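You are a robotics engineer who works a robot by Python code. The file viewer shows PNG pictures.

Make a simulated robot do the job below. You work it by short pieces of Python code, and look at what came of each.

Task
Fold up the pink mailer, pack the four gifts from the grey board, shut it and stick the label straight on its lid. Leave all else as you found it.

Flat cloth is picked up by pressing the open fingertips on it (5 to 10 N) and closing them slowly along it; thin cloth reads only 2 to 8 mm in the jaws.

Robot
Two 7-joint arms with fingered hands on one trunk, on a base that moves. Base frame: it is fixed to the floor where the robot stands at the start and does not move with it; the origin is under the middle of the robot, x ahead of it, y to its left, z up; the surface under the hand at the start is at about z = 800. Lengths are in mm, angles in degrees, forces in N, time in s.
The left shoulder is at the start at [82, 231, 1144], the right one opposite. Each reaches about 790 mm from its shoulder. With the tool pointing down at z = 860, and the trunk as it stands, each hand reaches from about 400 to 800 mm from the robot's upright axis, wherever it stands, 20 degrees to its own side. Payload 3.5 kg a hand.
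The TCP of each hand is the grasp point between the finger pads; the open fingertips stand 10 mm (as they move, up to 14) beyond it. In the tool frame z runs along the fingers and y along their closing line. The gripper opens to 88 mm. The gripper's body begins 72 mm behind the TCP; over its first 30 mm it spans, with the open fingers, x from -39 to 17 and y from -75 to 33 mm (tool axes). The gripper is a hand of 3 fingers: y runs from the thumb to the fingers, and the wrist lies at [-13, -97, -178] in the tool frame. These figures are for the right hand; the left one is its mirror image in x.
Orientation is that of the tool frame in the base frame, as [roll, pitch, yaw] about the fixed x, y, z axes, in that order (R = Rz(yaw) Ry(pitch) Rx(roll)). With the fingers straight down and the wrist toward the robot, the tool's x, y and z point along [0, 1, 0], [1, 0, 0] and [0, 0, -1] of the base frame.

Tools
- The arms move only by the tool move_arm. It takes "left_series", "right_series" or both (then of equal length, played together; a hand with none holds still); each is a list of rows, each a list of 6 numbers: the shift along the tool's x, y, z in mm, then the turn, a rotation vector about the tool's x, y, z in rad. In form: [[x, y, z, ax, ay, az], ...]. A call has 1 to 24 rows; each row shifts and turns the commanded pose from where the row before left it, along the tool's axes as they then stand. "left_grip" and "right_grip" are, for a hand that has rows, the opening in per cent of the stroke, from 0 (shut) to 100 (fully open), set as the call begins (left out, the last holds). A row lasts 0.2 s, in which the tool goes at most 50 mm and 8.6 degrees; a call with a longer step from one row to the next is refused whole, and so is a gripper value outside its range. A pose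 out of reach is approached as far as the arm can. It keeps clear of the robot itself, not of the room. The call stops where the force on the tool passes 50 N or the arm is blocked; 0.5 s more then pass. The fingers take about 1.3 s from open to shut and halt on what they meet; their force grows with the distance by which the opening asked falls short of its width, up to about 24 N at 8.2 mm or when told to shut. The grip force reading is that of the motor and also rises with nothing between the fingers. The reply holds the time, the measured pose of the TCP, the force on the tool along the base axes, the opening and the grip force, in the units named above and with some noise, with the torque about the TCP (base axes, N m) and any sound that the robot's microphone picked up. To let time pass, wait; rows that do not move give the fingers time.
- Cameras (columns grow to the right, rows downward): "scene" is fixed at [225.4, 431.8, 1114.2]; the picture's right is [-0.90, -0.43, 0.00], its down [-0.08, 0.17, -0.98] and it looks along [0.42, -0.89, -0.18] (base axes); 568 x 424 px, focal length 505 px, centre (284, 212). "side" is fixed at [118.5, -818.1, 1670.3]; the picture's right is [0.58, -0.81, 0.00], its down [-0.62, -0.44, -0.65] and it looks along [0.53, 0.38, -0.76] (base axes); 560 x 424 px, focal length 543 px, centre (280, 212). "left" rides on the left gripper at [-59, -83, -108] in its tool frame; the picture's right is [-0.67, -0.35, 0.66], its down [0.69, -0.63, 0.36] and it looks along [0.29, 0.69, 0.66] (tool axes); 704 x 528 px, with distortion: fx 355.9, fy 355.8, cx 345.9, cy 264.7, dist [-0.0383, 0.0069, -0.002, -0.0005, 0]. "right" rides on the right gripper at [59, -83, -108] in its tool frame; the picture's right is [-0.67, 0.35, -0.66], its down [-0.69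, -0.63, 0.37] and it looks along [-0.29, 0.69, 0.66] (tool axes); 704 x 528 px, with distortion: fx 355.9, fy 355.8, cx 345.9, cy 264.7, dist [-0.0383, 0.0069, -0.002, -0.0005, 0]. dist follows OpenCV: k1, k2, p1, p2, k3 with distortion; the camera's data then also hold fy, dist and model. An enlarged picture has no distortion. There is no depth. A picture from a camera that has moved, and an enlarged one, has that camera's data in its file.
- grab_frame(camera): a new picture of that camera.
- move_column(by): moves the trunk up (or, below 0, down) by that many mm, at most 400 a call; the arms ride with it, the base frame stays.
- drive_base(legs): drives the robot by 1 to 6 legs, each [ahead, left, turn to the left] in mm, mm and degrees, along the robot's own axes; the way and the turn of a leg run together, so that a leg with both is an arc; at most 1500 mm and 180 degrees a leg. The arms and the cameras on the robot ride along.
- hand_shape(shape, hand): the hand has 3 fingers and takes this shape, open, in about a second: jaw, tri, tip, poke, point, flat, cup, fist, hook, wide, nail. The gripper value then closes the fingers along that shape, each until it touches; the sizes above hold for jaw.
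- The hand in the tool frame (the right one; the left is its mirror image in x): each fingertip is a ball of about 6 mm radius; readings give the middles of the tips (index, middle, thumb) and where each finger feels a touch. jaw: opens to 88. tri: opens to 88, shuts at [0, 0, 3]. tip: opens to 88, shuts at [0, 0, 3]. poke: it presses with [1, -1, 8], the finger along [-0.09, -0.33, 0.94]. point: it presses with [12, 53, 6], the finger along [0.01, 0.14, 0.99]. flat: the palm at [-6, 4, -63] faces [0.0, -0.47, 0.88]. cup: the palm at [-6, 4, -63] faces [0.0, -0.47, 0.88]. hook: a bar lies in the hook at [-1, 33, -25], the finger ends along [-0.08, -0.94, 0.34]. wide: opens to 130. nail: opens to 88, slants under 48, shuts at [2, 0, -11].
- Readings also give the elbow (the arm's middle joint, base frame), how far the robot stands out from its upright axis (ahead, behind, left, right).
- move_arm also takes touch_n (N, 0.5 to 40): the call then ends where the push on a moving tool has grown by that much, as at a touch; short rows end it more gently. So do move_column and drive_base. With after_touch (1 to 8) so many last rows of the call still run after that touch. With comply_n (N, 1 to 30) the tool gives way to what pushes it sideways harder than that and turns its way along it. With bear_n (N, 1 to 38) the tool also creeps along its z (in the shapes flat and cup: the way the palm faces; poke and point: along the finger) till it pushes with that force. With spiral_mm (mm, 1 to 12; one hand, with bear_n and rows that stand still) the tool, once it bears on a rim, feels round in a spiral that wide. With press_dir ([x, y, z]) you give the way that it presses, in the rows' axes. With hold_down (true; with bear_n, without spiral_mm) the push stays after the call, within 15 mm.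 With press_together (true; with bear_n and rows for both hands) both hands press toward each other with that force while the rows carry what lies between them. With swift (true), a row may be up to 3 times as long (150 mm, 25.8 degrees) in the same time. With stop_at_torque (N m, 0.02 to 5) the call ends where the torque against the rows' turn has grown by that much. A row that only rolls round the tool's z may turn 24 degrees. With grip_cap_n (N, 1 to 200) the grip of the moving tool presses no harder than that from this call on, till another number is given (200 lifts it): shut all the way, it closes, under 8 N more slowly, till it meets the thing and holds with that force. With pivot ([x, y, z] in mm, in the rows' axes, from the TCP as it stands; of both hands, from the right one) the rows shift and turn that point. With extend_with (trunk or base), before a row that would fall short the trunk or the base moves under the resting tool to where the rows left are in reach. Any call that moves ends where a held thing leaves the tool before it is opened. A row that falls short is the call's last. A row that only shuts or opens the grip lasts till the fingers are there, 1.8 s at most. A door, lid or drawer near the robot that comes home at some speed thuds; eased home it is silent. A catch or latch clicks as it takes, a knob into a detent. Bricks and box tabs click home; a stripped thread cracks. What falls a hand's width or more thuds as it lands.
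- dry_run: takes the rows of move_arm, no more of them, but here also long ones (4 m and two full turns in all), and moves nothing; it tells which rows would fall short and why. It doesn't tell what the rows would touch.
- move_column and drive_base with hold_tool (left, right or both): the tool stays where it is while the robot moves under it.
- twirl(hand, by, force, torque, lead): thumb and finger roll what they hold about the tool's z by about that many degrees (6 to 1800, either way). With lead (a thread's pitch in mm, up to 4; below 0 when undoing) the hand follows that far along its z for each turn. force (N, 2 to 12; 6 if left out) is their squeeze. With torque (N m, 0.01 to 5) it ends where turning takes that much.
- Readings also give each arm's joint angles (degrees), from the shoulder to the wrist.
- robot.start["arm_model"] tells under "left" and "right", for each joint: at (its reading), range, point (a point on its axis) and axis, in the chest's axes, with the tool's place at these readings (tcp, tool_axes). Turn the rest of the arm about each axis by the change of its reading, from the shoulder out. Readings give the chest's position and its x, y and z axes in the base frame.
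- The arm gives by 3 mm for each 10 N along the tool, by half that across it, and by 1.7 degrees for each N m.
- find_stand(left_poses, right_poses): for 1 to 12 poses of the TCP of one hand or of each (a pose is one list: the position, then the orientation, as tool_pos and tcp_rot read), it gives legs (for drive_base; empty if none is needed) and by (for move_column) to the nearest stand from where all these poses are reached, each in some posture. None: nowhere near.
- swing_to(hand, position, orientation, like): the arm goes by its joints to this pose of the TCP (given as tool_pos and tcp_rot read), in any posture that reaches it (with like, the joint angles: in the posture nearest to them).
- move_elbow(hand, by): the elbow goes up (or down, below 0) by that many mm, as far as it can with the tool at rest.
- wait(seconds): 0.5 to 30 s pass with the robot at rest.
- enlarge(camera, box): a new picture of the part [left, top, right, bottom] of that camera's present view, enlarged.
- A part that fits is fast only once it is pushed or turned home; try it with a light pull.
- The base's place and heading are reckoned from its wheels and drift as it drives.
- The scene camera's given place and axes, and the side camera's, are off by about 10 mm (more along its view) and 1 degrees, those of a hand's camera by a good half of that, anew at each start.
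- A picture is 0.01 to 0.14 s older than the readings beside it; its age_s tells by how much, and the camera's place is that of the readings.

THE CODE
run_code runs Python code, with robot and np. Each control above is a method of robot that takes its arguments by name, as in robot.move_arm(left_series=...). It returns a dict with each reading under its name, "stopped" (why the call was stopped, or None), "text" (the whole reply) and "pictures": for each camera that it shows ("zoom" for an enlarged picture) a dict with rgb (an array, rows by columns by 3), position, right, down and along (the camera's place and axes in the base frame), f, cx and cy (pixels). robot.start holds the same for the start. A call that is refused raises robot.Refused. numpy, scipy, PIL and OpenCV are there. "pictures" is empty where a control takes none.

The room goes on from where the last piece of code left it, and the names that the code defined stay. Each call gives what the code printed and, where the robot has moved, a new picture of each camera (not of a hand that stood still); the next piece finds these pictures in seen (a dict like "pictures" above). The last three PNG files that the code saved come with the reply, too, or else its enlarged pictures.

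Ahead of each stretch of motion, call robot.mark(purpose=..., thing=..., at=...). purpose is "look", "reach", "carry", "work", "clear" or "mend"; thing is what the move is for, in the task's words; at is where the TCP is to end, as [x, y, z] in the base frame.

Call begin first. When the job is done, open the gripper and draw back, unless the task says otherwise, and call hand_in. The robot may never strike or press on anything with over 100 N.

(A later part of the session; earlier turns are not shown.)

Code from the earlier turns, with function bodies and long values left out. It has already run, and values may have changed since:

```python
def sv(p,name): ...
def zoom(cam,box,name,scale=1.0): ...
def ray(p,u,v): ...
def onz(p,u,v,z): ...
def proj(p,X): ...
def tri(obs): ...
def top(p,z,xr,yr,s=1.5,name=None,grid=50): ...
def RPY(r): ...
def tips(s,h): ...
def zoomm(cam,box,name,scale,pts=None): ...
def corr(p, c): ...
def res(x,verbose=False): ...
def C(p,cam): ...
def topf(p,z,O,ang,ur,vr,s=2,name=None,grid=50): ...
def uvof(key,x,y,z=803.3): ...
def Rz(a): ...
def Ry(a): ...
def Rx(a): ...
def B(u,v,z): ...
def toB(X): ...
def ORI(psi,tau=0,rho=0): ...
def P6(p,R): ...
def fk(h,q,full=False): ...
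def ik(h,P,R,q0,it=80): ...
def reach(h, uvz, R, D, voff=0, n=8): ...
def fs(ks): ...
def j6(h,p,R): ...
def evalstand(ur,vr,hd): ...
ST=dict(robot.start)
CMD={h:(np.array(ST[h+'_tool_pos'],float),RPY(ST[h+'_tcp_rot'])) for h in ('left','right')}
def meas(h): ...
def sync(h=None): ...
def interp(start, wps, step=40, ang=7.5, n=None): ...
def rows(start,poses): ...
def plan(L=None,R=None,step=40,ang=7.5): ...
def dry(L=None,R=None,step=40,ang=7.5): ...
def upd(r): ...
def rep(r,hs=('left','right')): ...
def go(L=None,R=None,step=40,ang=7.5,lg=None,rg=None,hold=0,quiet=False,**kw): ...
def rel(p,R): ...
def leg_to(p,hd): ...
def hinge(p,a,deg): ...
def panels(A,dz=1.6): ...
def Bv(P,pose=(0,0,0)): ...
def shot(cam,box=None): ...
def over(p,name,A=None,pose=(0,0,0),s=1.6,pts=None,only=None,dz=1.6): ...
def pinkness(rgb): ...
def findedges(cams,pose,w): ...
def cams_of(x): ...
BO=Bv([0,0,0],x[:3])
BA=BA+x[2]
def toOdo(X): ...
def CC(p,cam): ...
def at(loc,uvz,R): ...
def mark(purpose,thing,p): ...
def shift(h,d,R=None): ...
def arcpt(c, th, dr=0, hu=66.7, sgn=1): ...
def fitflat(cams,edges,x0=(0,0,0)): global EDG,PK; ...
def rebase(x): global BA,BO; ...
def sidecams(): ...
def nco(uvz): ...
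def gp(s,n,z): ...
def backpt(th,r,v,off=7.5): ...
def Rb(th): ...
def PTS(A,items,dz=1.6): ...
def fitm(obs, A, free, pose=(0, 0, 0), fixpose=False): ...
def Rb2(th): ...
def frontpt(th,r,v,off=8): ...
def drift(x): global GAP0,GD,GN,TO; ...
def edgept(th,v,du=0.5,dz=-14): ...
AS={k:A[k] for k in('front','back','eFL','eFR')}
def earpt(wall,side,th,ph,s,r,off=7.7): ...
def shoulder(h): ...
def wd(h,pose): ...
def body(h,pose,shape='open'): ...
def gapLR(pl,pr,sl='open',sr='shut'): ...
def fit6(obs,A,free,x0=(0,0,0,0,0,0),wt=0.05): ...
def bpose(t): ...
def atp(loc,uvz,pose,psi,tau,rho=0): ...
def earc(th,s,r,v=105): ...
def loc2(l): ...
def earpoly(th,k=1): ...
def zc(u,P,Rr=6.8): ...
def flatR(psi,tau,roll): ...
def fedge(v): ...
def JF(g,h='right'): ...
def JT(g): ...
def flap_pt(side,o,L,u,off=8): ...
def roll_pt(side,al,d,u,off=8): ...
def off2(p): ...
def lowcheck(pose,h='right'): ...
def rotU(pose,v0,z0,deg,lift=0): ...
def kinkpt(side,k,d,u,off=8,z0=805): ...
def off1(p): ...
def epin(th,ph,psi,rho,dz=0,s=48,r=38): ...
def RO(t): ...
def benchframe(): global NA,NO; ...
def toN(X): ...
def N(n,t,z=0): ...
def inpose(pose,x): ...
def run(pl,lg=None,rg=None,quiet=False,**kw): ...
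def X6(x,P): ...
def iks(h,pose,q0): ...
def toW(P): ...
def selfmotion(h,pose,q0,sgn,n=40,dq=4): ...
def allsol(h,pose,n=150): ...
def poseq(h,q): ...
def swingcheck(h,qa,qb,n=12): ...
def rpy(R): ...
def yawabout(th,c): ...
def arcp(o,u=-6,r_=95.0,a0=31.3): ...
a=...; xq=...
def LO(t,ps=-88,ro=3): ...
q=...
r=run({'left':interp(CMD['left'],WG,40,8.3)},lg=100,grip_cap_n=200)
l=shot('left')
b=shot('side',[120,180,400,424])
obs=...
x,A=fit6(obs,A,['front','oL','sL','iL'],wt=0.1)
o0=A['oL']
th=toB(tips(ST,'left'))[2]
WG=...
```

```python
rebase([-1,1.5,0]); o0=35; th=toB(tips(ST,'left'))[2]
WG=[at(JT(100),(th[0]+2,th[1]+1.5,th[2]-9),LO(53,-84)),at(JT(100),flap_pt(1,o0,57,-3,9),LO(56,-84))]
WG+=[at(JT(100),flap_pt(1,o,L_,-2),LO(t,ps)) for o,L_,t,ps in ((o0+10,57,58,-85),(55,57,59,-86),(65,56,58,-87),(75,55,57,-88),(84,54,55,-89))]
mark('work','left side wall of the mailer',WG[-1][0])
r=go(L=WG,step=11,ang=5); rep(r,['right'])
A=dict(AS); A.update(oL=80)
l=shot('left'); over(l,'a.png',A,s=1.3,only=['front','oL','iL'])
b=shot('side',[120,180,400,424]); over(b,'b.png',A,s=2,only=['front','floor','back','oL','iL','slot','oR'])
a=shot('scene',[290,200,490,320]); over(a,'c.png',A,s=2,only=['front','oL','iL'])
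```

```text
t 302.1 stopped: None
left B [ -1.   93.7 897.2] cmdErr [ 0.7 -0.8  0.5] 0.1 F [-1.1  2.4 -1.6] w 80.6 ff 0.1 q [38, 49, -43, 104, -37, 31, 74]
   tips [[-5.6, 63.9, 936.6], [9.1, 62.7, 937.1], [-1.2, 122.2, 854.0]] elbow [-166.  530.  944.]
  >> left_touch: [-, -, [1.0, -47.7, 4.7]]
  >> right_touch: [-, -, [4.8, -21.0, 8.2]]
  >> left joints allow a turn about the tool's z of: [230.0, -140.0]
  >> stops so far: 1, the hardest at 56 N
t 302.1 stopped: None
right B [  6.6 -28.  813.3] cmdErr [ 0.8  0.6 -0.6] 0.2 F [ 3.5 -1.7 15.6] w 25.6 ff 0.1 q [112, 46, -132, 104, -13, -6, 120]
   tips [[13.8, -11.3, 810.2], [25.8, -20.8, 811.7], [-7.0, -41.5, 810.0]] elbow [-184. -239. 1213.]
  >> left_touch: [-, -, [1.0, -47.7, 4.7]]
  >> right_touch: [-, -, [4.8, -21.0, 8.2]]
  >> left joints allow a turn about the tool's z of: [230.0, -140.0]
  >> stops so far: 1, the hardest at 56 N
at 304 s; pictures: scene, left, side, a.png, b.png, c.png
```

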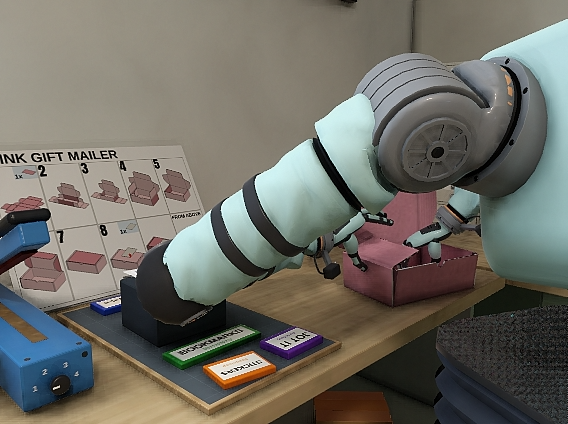

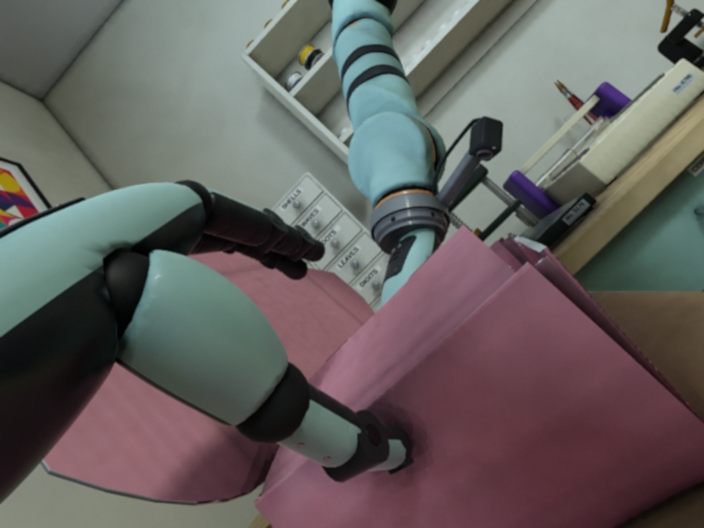

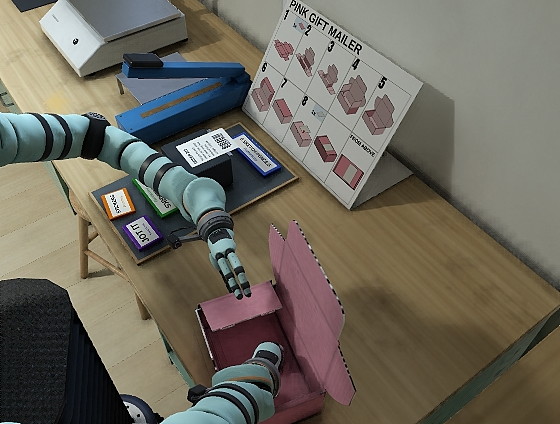

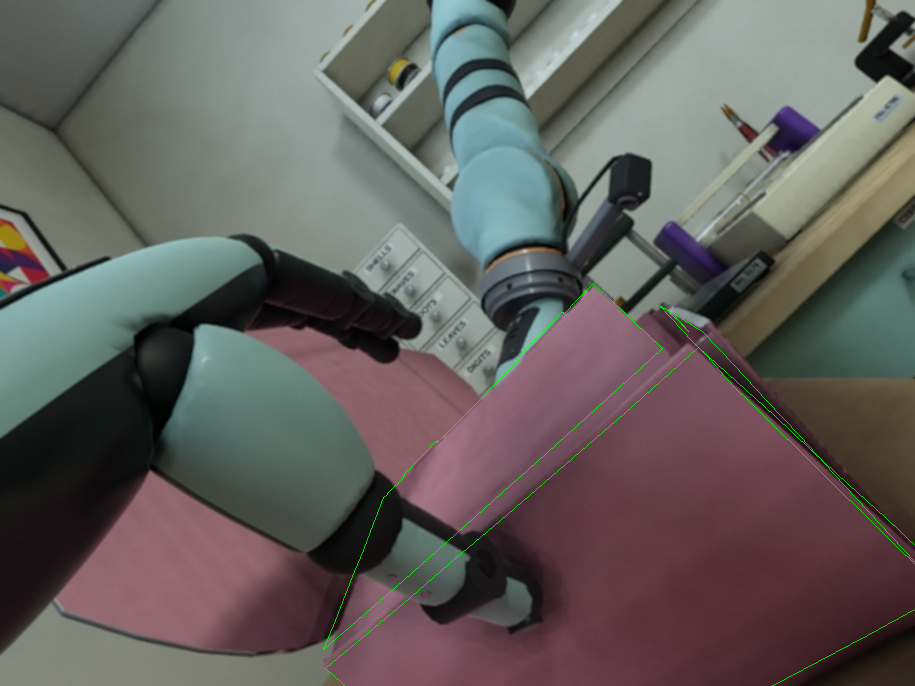

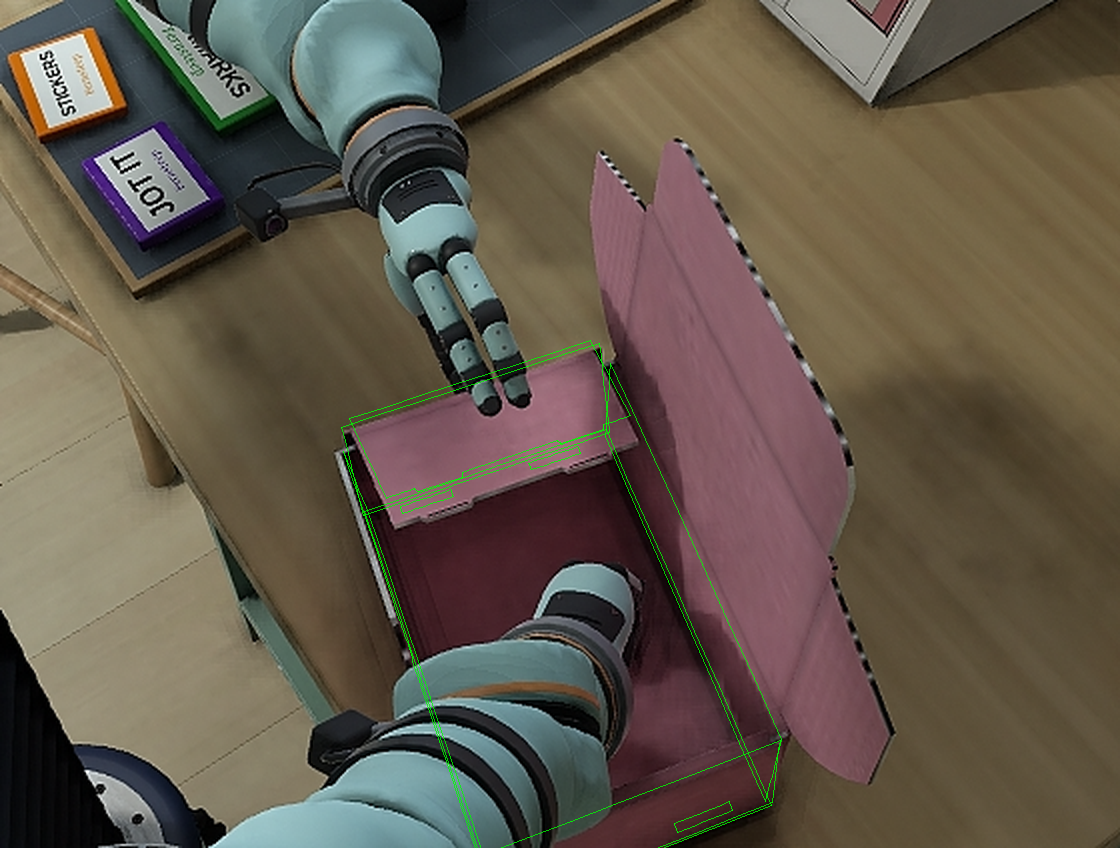

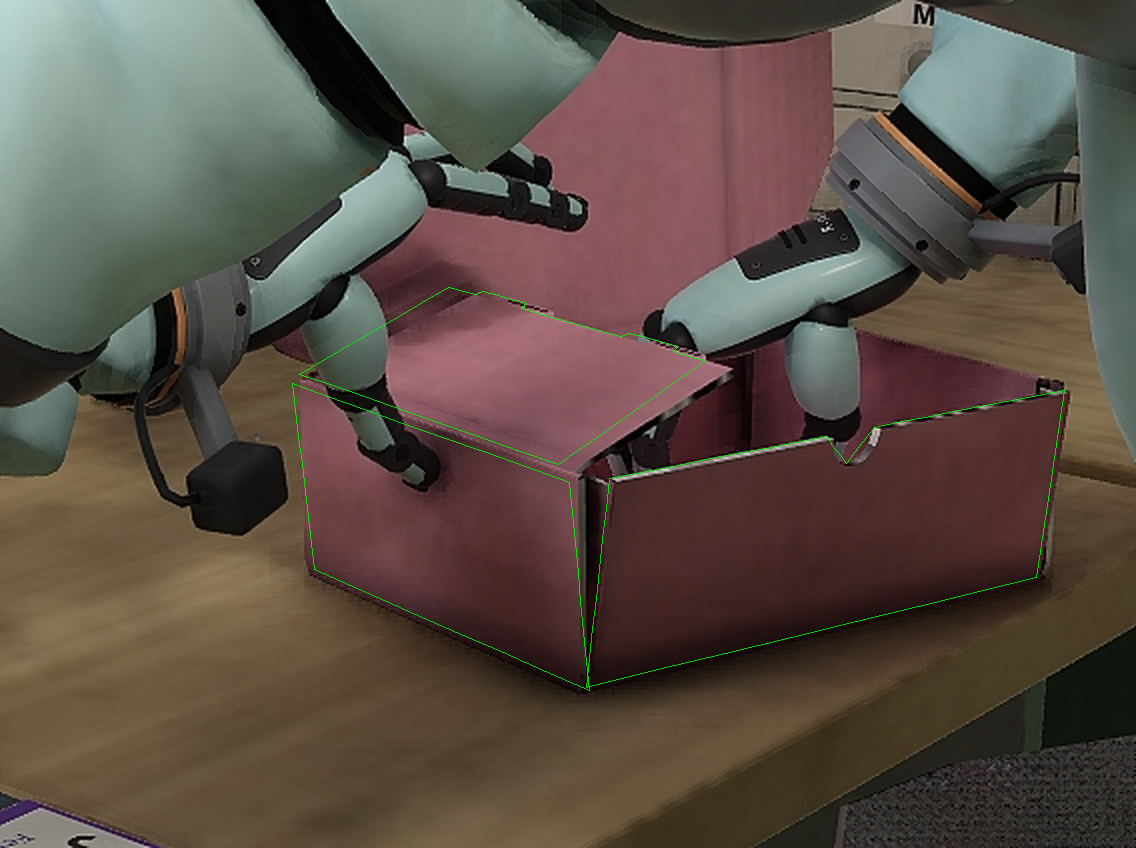

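```python
def LO(t,ps=-90,ro=3): return ORI(ps,t,ro)
WB=[at(JT(85),(-1.5,118.5,853),LO(54)),at(JT(70),(-1.5,116,852),LO(51)),at(JT(58),(-1.5,115.5,851),LO(46))]
for t,z in ((40,850.5),(34,850),(28,849),(22,848),(16,847),(10,845)):
    WB.append(at(JT(58),(-1.5,115.5,z),LO(t)))
print(gapLR(WB[-1],meas('right'),'open','shut'),toB(WB[-1][0]+WB[-1][1]@JF(58,'left')))
d=dry(L=WB)
if d['text'].startswith('every'):
    mark('work','left inner wall of the mailer',WB[-1][0])
    r=go(L=WB,lg=58); rep(r,['right'])
    a=shot('scene',[310,210,450,315]); over(a,'c.png',s=1.6)
    c=shot('right',[200,0,520,240]); over(c,'a.png',s=1.3)
```

```text
(27, (np.int64(6), np.int64(4))) [  0.5  53.2 855.4]
every row is in reach
left fingertips at the last pose, as now bent (base frame): [[431.0, -533.0, 859.0], [442.0, -542.0, 859.0], [488.0, -457.0, 843.0]]
t 309.0 stopped: None
left B [ -0.5  83.  854.4] cmdErr [ 1.1 -1.4  1.9] 0.4 F [-2.6 -0.7  4.5] w 55.5 ff 4.8 q [106, 51, -117, 107, -42, 5, 128]
   tips [[-4.8, 54.8, 855.2], [9.0, 52.6, 857.7], [-0.2, 116.9, 844.8]] elbow [ -57.  426. 1197.]
  >> left_touch: [[-7.1, 26.7, 8.0], -, [-0.1, -28.1, 5.2]]
  >> right_touch: [-, -, [2.8, -21.3, 10.1]]
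  >> left joints allow a turn about the tool's z of: [280.0, -100.0]
  >> stops so far: 1, the hardest at 56 N
t 309.0 stopped: None
right B [  5.5 -27.6 814.7] cmdErr [-0.3  0.9  0.8] 0.2 F [ 0.1 -0.4 16. ] w 22.5 ff 0.0 q [112, 46, -132, 104, -13, -7, 120]
   tips [[12.7, -11.0, 811.6], [24.7, -20.5, 813.0], [-5.5, -41.5, 810.1]] elbow [-184. -239. 1213.]
  >> left_touch: [[-7.1, 26.7, 8.0], -, [-0.1, -28.1, 5.2]]
  >> right_touch: [-, -, [2.8, -21.3, 10.1]]
  >> left joints allow a turn about the tool's z of: [280.0, -100.0]
  >> stops so far: 1, the hardest at 56 N
at 309 s; pictures: scene, left, side, c.png, a.png
```

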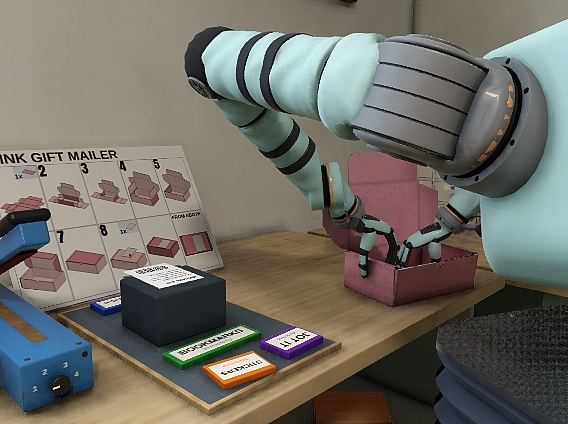

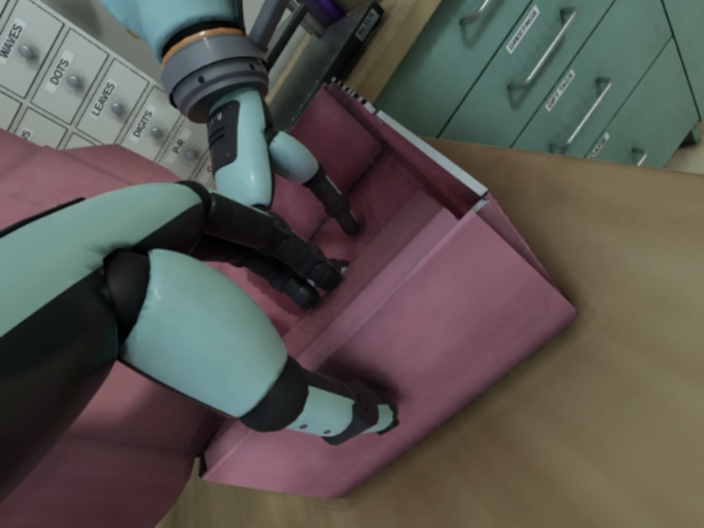

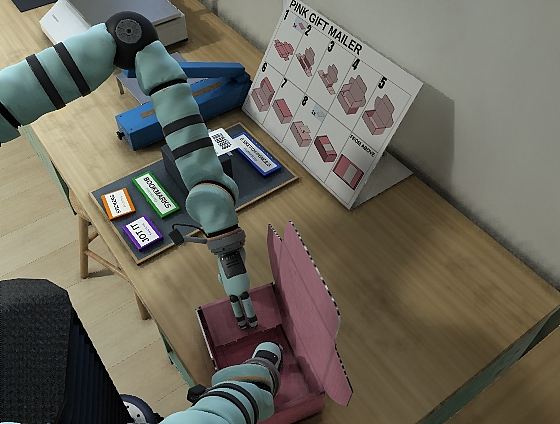

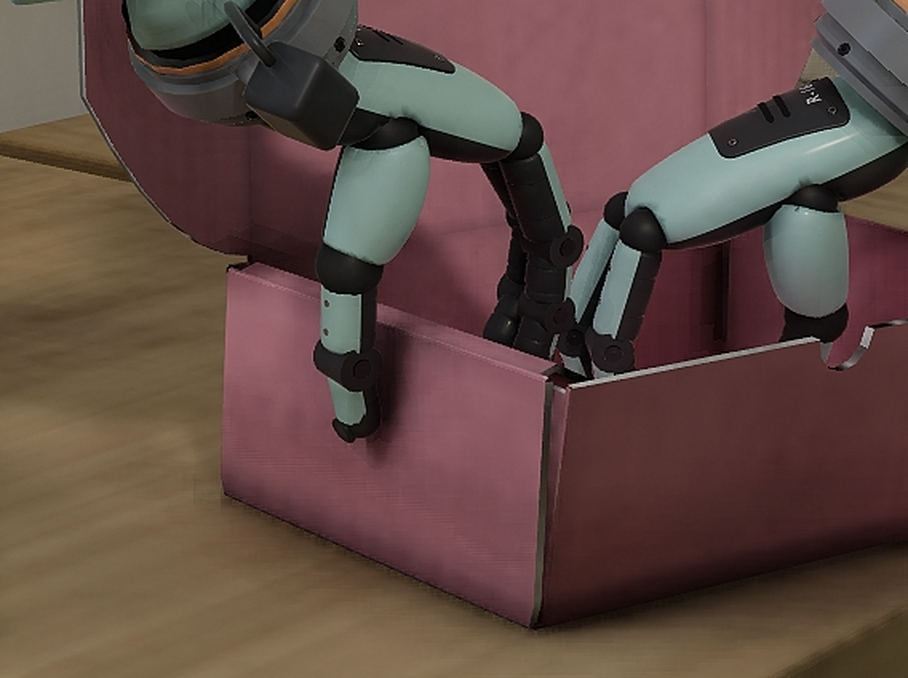

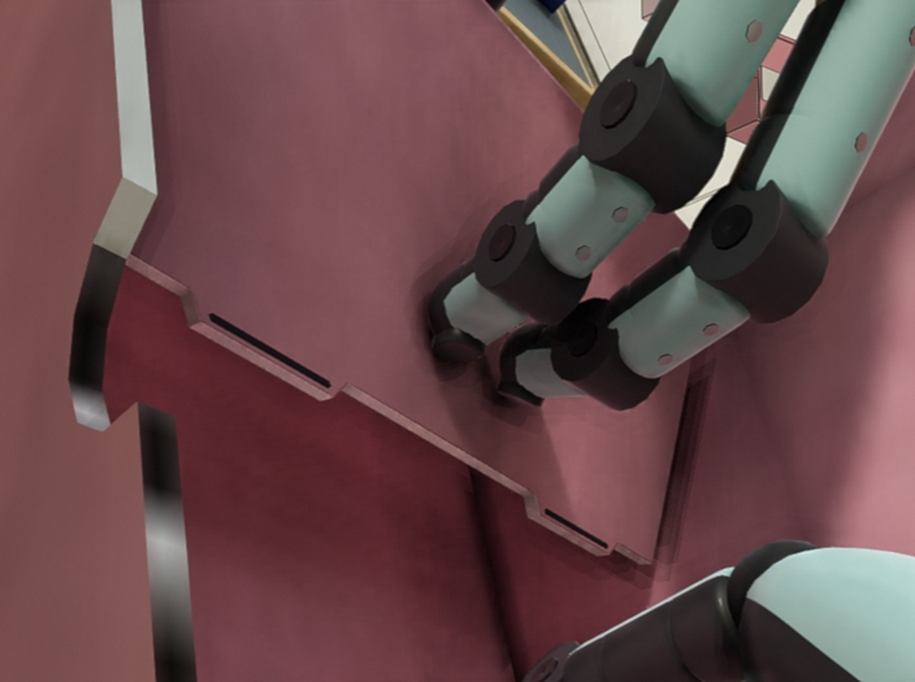

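```python
WC=[at(JT(52),(-1.5,115.5,840),LO(7)),at(JT(44),(-1.5,115.5,836),LO(4)),at(JT(36),(-1.5,115.5,832.5),LO(2)),at(JT(28),(-1.5,115.5,830),LO(0)),at(JT(20),(-1.5,115.5,828.5),LO(-1.5)),at(JT(13),(-1.5,115.5,828),LO(-3))]
d=dry(L=WC)
if d['text'].startswith('every'):
    mark('work','left inner wall of the mailer',WC[-1][0])
    r=go(L=WC,lg=0,hold=3,grip_cap_n=16); rep(r,['right'])
    a=shot('scene',[350,240,410,315]); over(a,'c.png',s=1.6)
    c=shot('right',[230,0,470,180]); over(c,'a.png',s=1.3)
```

```text
every row is in reach
left fingertips at the last pose, as now bent (base frame): [[453.0, -500.0, 823.0], [464.0, -510.0, 825.0], [493.0, -452.0, 828.0]]
t 309.9 stopped: stopped in row 3 (left hand): the held thing left the tool; the commanded pose is now the measured one
left B [ -0.7  85.9 845. ] cmdErr [  0.9 -16.9  15.7] 10.3 F [ 0.8 -1.  -0.1] w 47.1 ff 5.7 q [109, 48, -121, 106, -40, 4, 129]
   tips [[-4.9, 61.6, 844.9], [8.6, 58.9, 846.3], [-1.4, 116.9, 838.3]] elbow [ -52.  413. 1205.]
  >> left_touch: [[-4.6, 20.6, 7.0], -, [0.7, -25.0, 3.9]]
  >> right_touch: [-, -, [3.4, -20.5, 11.0]]
  >> left joints allow a turn about the tool's z of: [280.0, -100.0]
  >> stops so far: 1, the hardest at 56 N
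  >> stopped in row 3 (left hand): the held thing left the tool; the commanded pose is now the measured one
t 309.9 stopped: stopped in row 3 (left hand): the held thing left the tool; the commanded pose is now the measured one
right B [  5.9 -27.6 814.7] cmdErr [0.2 1.  0.8] 0.2 F [ 0.6 -1.7 15.4] w 23.0 ff 0.1 q [112, 46, -132, 104, -13, -7, 120]
   tips [[13.1, -10.9, 811.6], [25.2, -20.4, 813.1], [-5.0, -41.5, 810.1]] elbow [-184. -243. 1213.]
  >> left_touch: [[-4.6, 20.6, 7.0], -, [0.7, -25.0, 3.9]]
  >> right_touch: [-, -, [3.4, -20.5, 11.0]]
  >> left joints allow a turn about the tool's z of: [280.0, -100.0]
  >> stops so far: 1, the hardest at 56 N
  >> stopped in row 3 (left hand): the held thing left the tool; the commanded pose is now the measured one
at 310 s; pictures: scene, left, side, c.png, a.png
```

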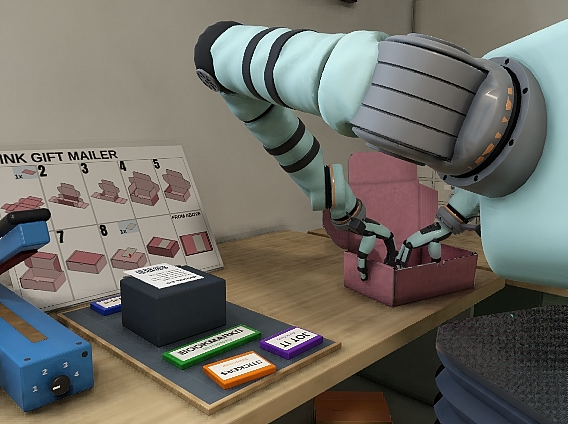

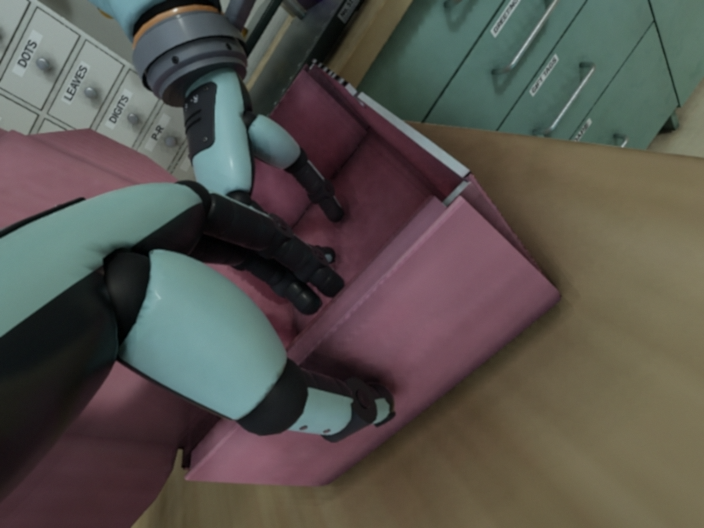

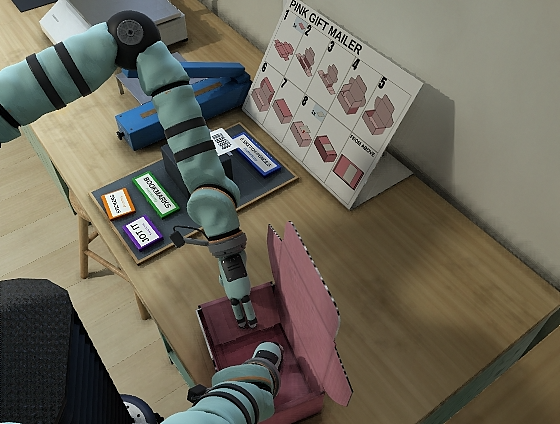

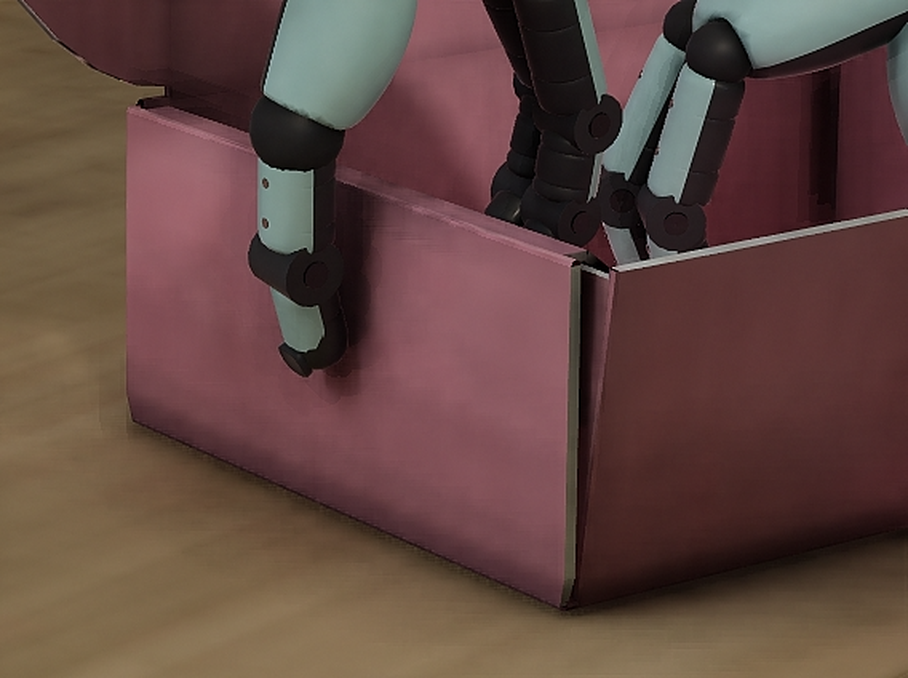

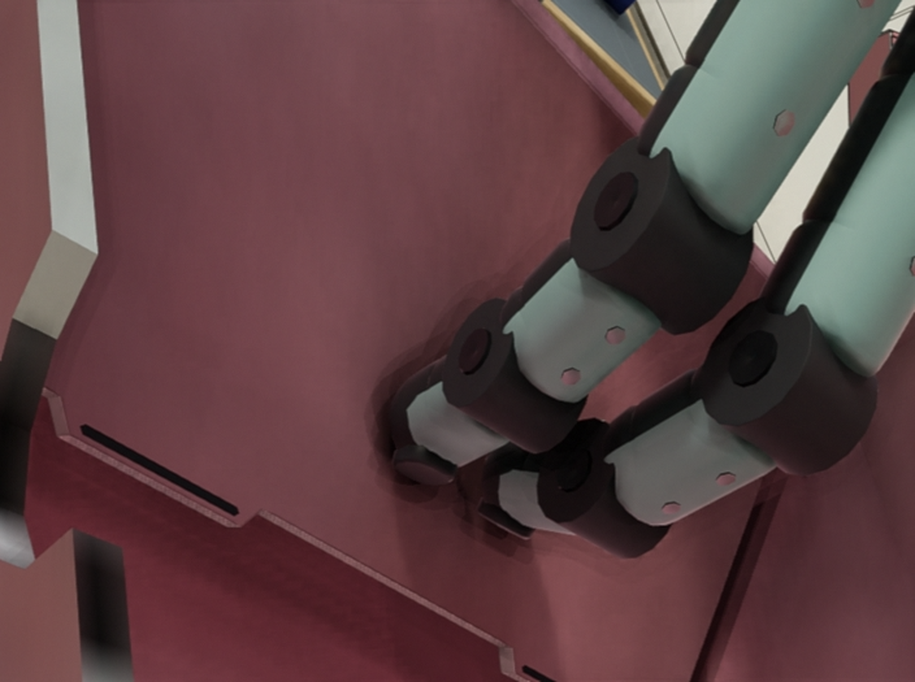

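```python
WC=[at(JT(48),(-1.5,115.5,835),LO(5)),at(JT(41),(-1.5,115.5,832.5),LO(3)),at(JT(34),(-1.5,115.5,830.5),LO(1)),at(JT(27),(-1.5,115.5,829),LO(0)),at(JT(20),(-1.5,115.5,828),LO(-1.5)),at(JT(13),(-1.5,115.5,827.5),LO(-3))]
r=go(L=WC,lg=0,hold=3); rep(r,['right'])
a=shot('scene',[350,240,410,315]); over(a,'c.png',s=1.6)
c=shot('right',[230,0,470,180]); over(c,'a.png',s=1.3)
```

```text
t 312.0 stopped: None
left B [ -1.6  99.2 832.9] cmdErr [ 0.  -3.7  4.1] 0.5 F [-0.2 -7.1  5.4] w 18.2 ff 16.2 q [118, 40, -132, 105, -38, 5, 133]
   tips [[-5.5, 88.0, 828.5], [8.2, 86.7, 829.7], [-1.6, 116.7, 831.8]] elbow [ -59.  363. 1238.]
  >> left_touch: [[-3.6, 8.7, 2.8], [8.0, 8.9, 6.1], [0.7, -12.9, 0.8]]
  >> right_touch: [-, -, [4.0, -19.3, 9.3]]
  >> left joints allow a turn about the tool's z of: [360.0, -60.0]
  >> stops so far: 1, the hardest at 56 N
t 312.0 stopped: None
right B [  6.9 -28.  813. ] cmdErr [ 1.2  0.6 -0.9] 0.4 F [ 1.   0.3 16.1] w 24.7 ff 0.0 q [112, 46, -132, 104, -13, -7, 120]
   tips [[14.1, -11.3, 810.0], [26.2, -20.8, 811.4], [-3.4, -40.4, 810.0]] elbow [-185. -243. 1212.]
  >> left_touch: [[-3.6, 8.7, 2.8], [8.0, 8.9, 6.1], [0.7, -12.9, 0.8]]
  >> right_touch: [-, -, [4.0, -19.3, 9.3]]
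  >> left joints allow a turn about the tool's z of: [360.0, -60.0]
  >> stops so far: 1, the hardest at 56 N
at 312 s; pictures: scene, left, side, c.png, a.png
```

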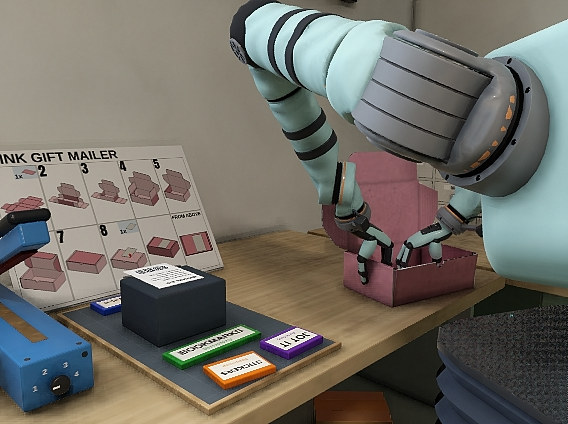

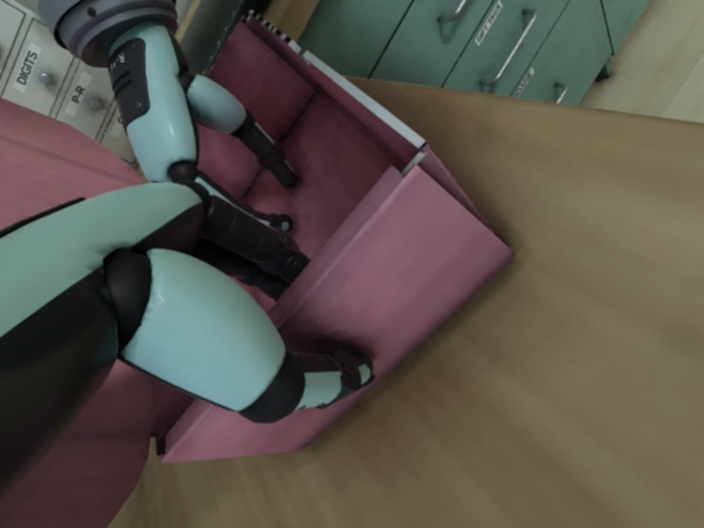

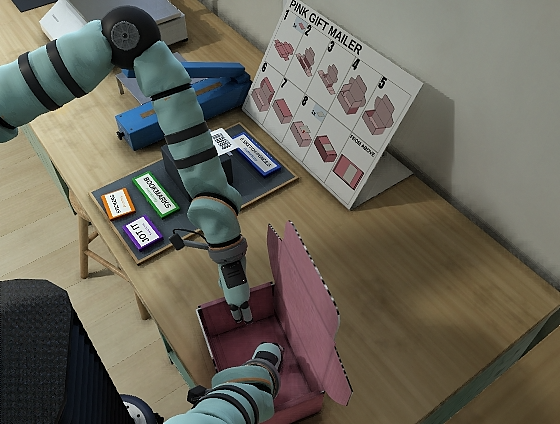

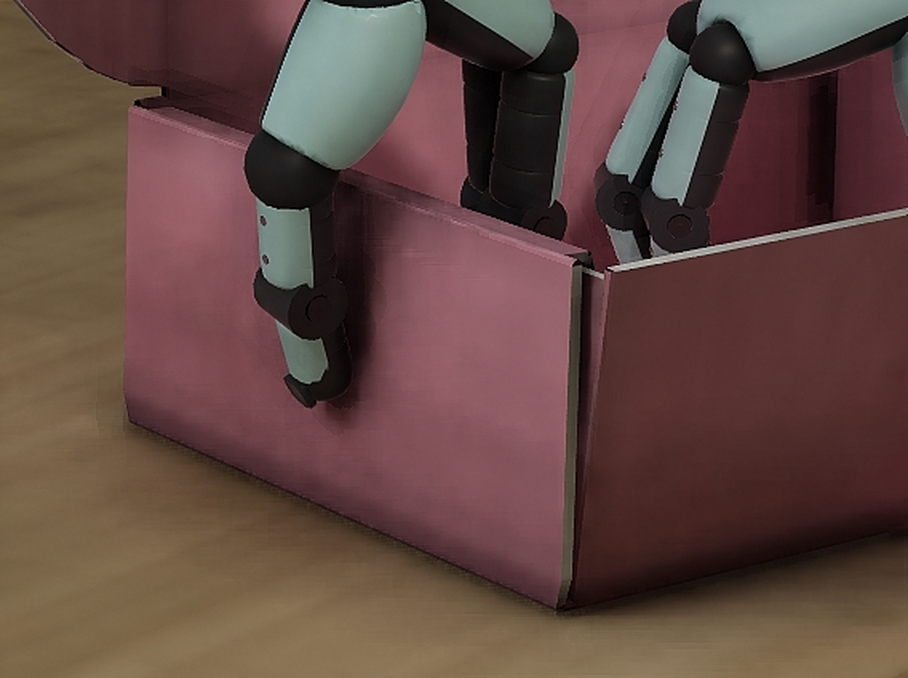

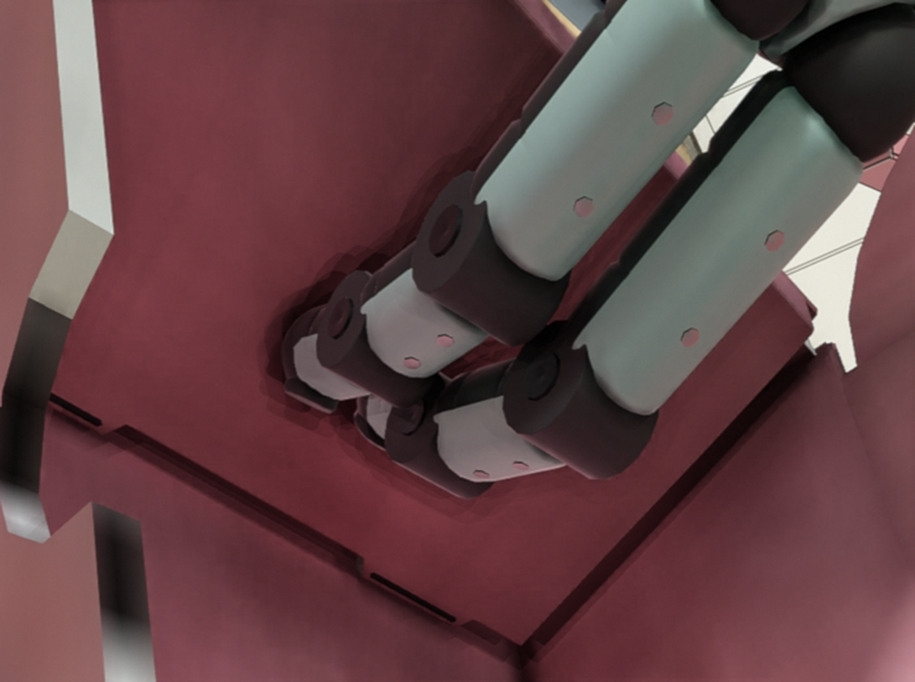

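```python
p,Rc=CMD['left']
r=go(L=[(p+[0,0,4],Rc),(p+Bv([0,1,7])-Bv([0,0,0]),Rc)],lg=0,hold=3,grip_cap_n=200); rep(r,['right'])
a=shot('scene',[350,240,410,315]); over(a,'c.png',s=1.6)
c=shot('right',[230,0,470,180]); over(c,'a.png',s=1.3)
```

```text
t 313.5 stopped: None
left B [ -0.6 105.4 835.9] cmdErr [1.  1.6 0.1] 0.3 F [-0.2 -2.1 -0.3] w 6.9 ff 24.3 q [119, 41, -132, 105, -38, 6, 133]
   tips [[-4.5, 101.3, 832.2], [9.5, 100.1, 835.4], [-0.2, 117.2, 835.0]] elbow [ -61.  369. 1241.]
  >> left_touch: [[-5.0, 1.8, 3.0], [10.2, 1.1, 0.9], [-0.2, -9.3, 1.7]]
  >> right_touch: [-, -, [4.7, -18.4, 10.4]]
  >> left joints allow a turn about the tool's z of: [360.0, -70.0]
  >> stops so far: 1, the hardest at 56 N
t 313.5 stopped: None
right B [  6.  -28.1 814.6] cmdErr [0.3 0.4 0.7] 0.3 F [ 0.3  3.3 15.4] w 23.5 ff 0.0 q [112, 46, -132, 104, -13, -7, 120]
   tips [[13.2, -11.5, 811.5], [25.3, -21.0, 812.9], [-4.3, -40.5, 811.7]] elbow [-185. -243. 1212.]
  >> left_touch: [[-5.0, 1.8, 3.0], [10.2, 1.1, 0.9], [-0.2, -9.3, 1.7]]
  >> right_touch: [-, -, [4.7, -18.4, 10.4]]
  >> left joints allow a turn about the tool's z of: [360.0, -70.0]
  >> stops so far: 1, the hardest at 56 N
at 313 s; pictures: scene, left, side, c.png, a.png
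```

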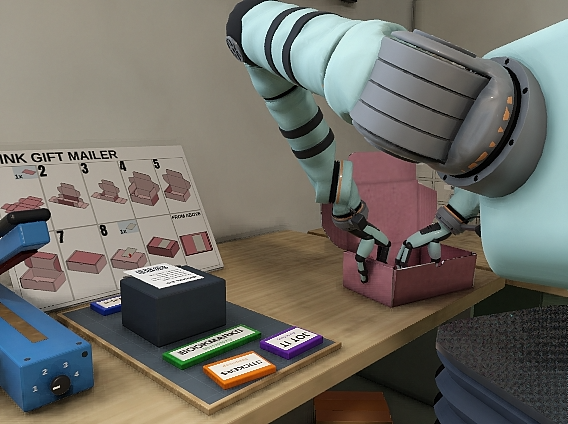

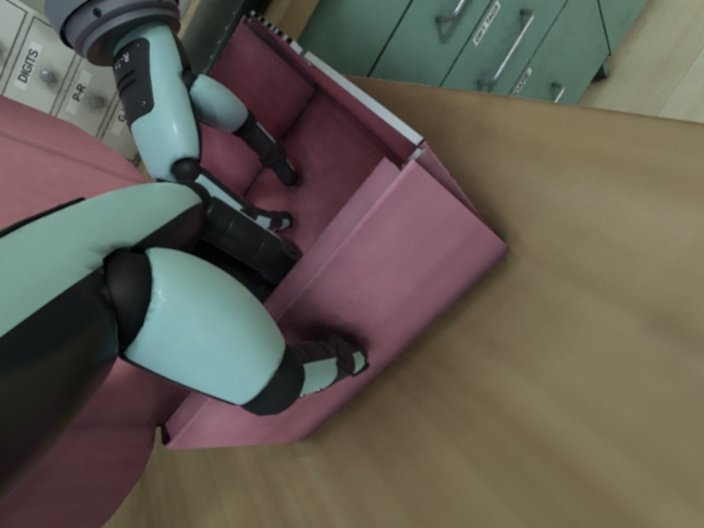

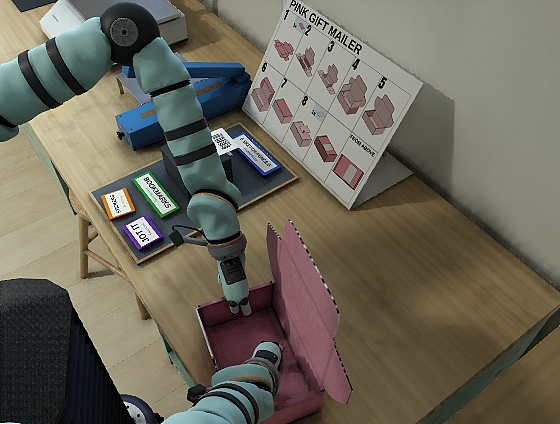

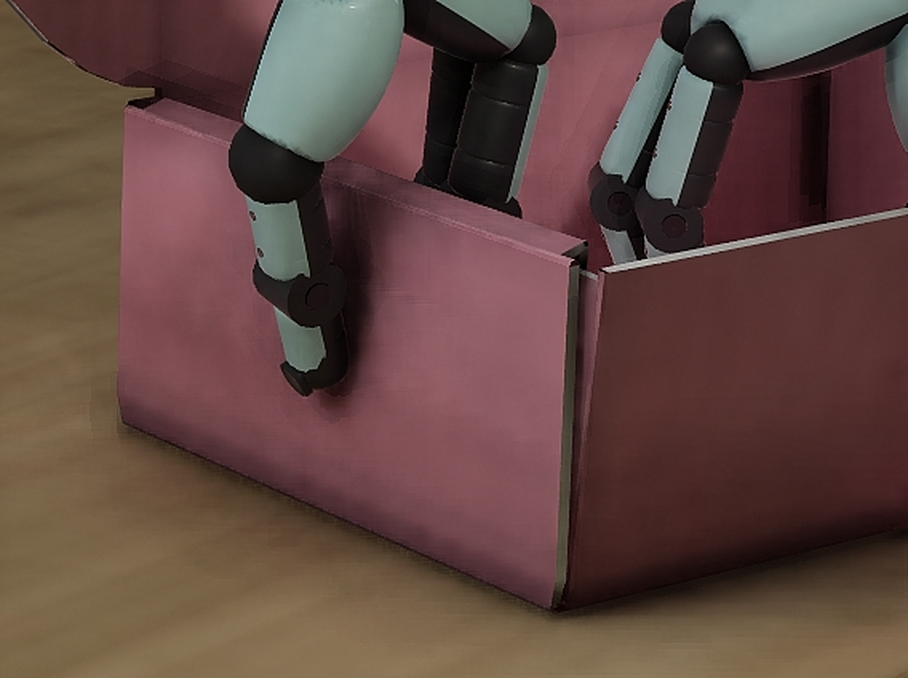

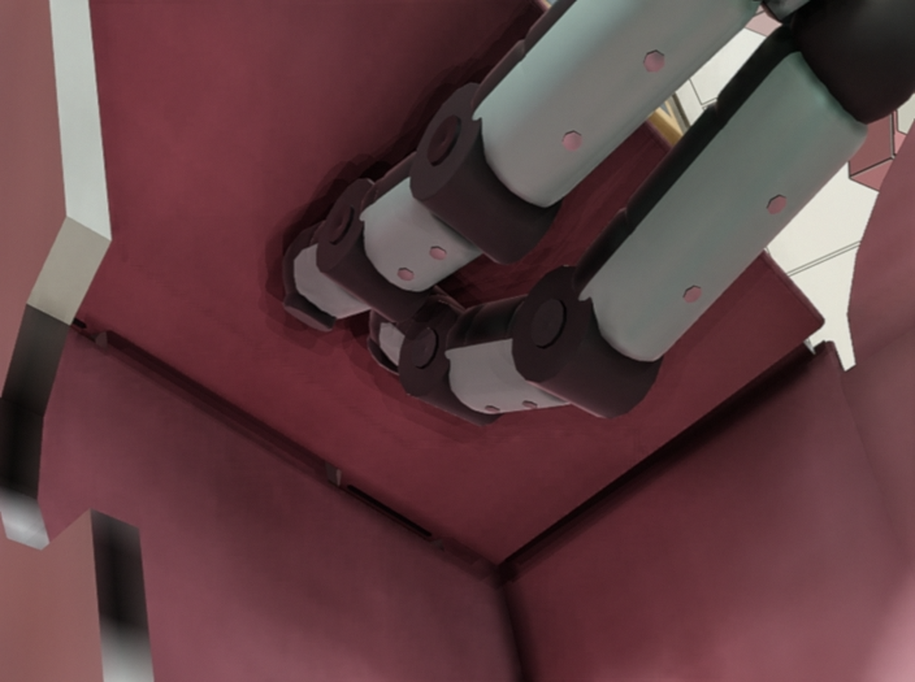

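```python
c=shot('right',[305,110,365,160]); over(c,'a.png',s=1.2)
RI=np.array([3.7,-2.0,2.0])
sync('right'); p,Rc=CMD['right']; CMD['right']=(p-[0,0,5],Rc)
Cx=np.array(ST['chest axes']); Cp=np.array(ST['chest position'])
for ps in (80,95,108):
    PT=at(RI,(-49,103,886),ORI(ps,22,-22))
    a_,ra=body('right',PT,'shut'); b_,rb=body('left',meas('left'),'shut')
    D=np.linalg.norm(a_[:,None]-b_[None],axis=2)-ra[:,None]-rb[None]
    print(ps,D.min(0).round(0),wd('right',PT).round(0),iks('right',PT,ST['right_joint angles']),toB(a_[0]).round(0))
    W=[(B(0,-26,850),ORI(55,5,-5)),at(RI,(-25,25,897),ORI((55+ps)/2,14,-14)),at(RI,(-49,100,897),ORI(ps,22,-22))]
    dry(R=W)
```

```text
80 [26. 63. 23.  8. 16. 21. 42. 23. 28.] 350.0 (array([ 106.6,   47.8, -116.1,  121.1,  -27.5,  -25.3,  112.1]), np.float64(0.1679779932704565)) [-158.   15.  931.]
every row is in reach
right fingertips at the last pose, as now bent (base frame): [[444.0, -442.0, 900.0], [453.0, -453.0, 906.0], [424.0, -468.0, 890.0]]
95 [27. 67. 26. 11. 17. 21. 42. 24. 28.] 385.0 (array([ 90.2,  52.2, -95.8, 113. , -46.5,   6.9,  99. ]), np.float64(0.06763910944920211)) [-132.  -10.  931.]
every row is in reach
right fingertips at the last pose, as now bent (base frame): [[440.0, -440.0, 900.0], [452.0, -447.0, 906.0], [427.0, -469.0, 890.0]]
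108 [29. 70. 29. 13. 14. 21. 43. 25. 28.] 419.0 (array([ 82.5,  49.7, -84.4, 104.3, -46.7,  31.1,  78. ]), np.float64(0.12131684364456213)) [-104.  -26.  931.]
every row is in reach
right fingertips at the last pose, as now bent (base frame): [[437.0, -438.0, 900.0], [450.0, -443.0, 906.0], [431.0, -470.0, 890.0]]
at 313 s; pictures: scene, side, a.png
```

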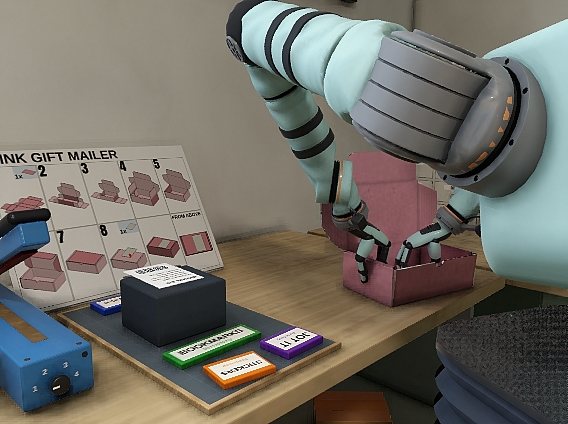

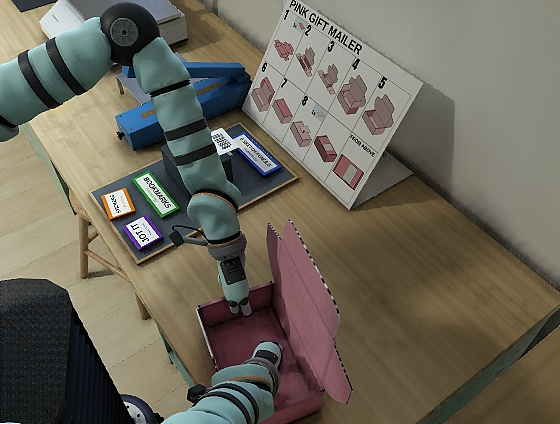

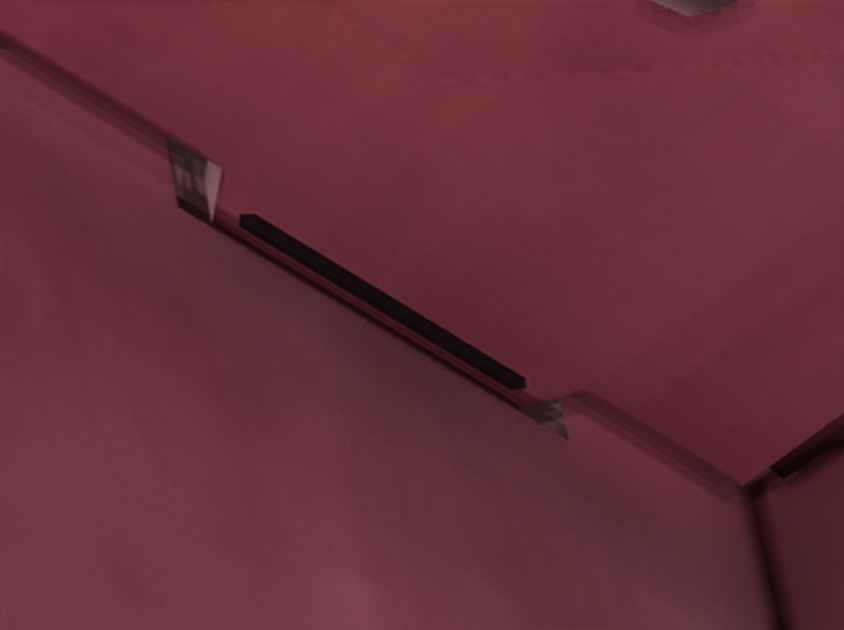

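```python
RP=ORI(104,22,-22)
W=[(B(2,-25,850),ORI(58,5,-5)),at(RI,(-25,25,897),ORI(82,14,-14)),at(RI,(-48,101.5,893),RP)]
mark('reach','top of the left side wall',W[-1][0])
r=go(R=W,step=32,rg=0,hold=2); rep(r,['left'])
c=shot('right'); over(c,'a.png',s=1.5)
A=dict(AS); A.update(oL=90,sL=70,iL=110)
over(c,'a.png',A,pose=(0,4,0),s=1.5,only=['oL','iL','front'])
a=shot('scene',[360,235,410,285]); over(a,'c.png',A,pose=(0,4,0),s=1.6,only=['oL','iL'],pts=tips(ST,'right'))
```

```text
t 315.8 stopped: None
right B [-45.7 104.  896. ] cmdErr [-0.2  1.2 -0.8] 0.3 F [ 0.6  0.3 -0.1] w 0.1 ff 23.5 q [89, 52, -92, 108, -36, 21, 77]
   tips [[-49.7, 103.6, 892.6], [-38.7, 107.0, 895.9], [-45.1, 103.9, 896.5]] elbow [-201. -289. 1129.]
  >> left_touch: [[-4.7, -0.2, 2.9], [8.9, 0.3, 0.8], [-0.4, -9.2, 0.9]]
  >> right joints allow a turn about the tool's z of: [150.0, -230.0]
  >> stops so far: 1, the hardest at 56 N
t 315.8 stopped: None
left B [ -0.3 104.4 837.3] cmdErr [1.3 0.6 1.5] 0.4 F [-0.  -0.5 -0.3] w 6.6 ff 24.2 q [119, 42, -132, 106, -38, 6, 133]
   tips [[-3.9, 100.5, 834.4], [8.5, 100.5, 836.1], [-0.2, 117.5, 837.0]] elbow [ -61.  365. 1246.]
  >> left_touch: [[-4.7, -0.2, 2.9], [8.9, 0.3, 0.8], [-0.4, -9.2, 0.9]]
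  >> right joints allow a turn about the tool's z of: [150.0, -230.0]
  >> stops so far: 1, the hardest at 56 N
at 316 s; pictures: scene, right, side, a.png, c.png
```

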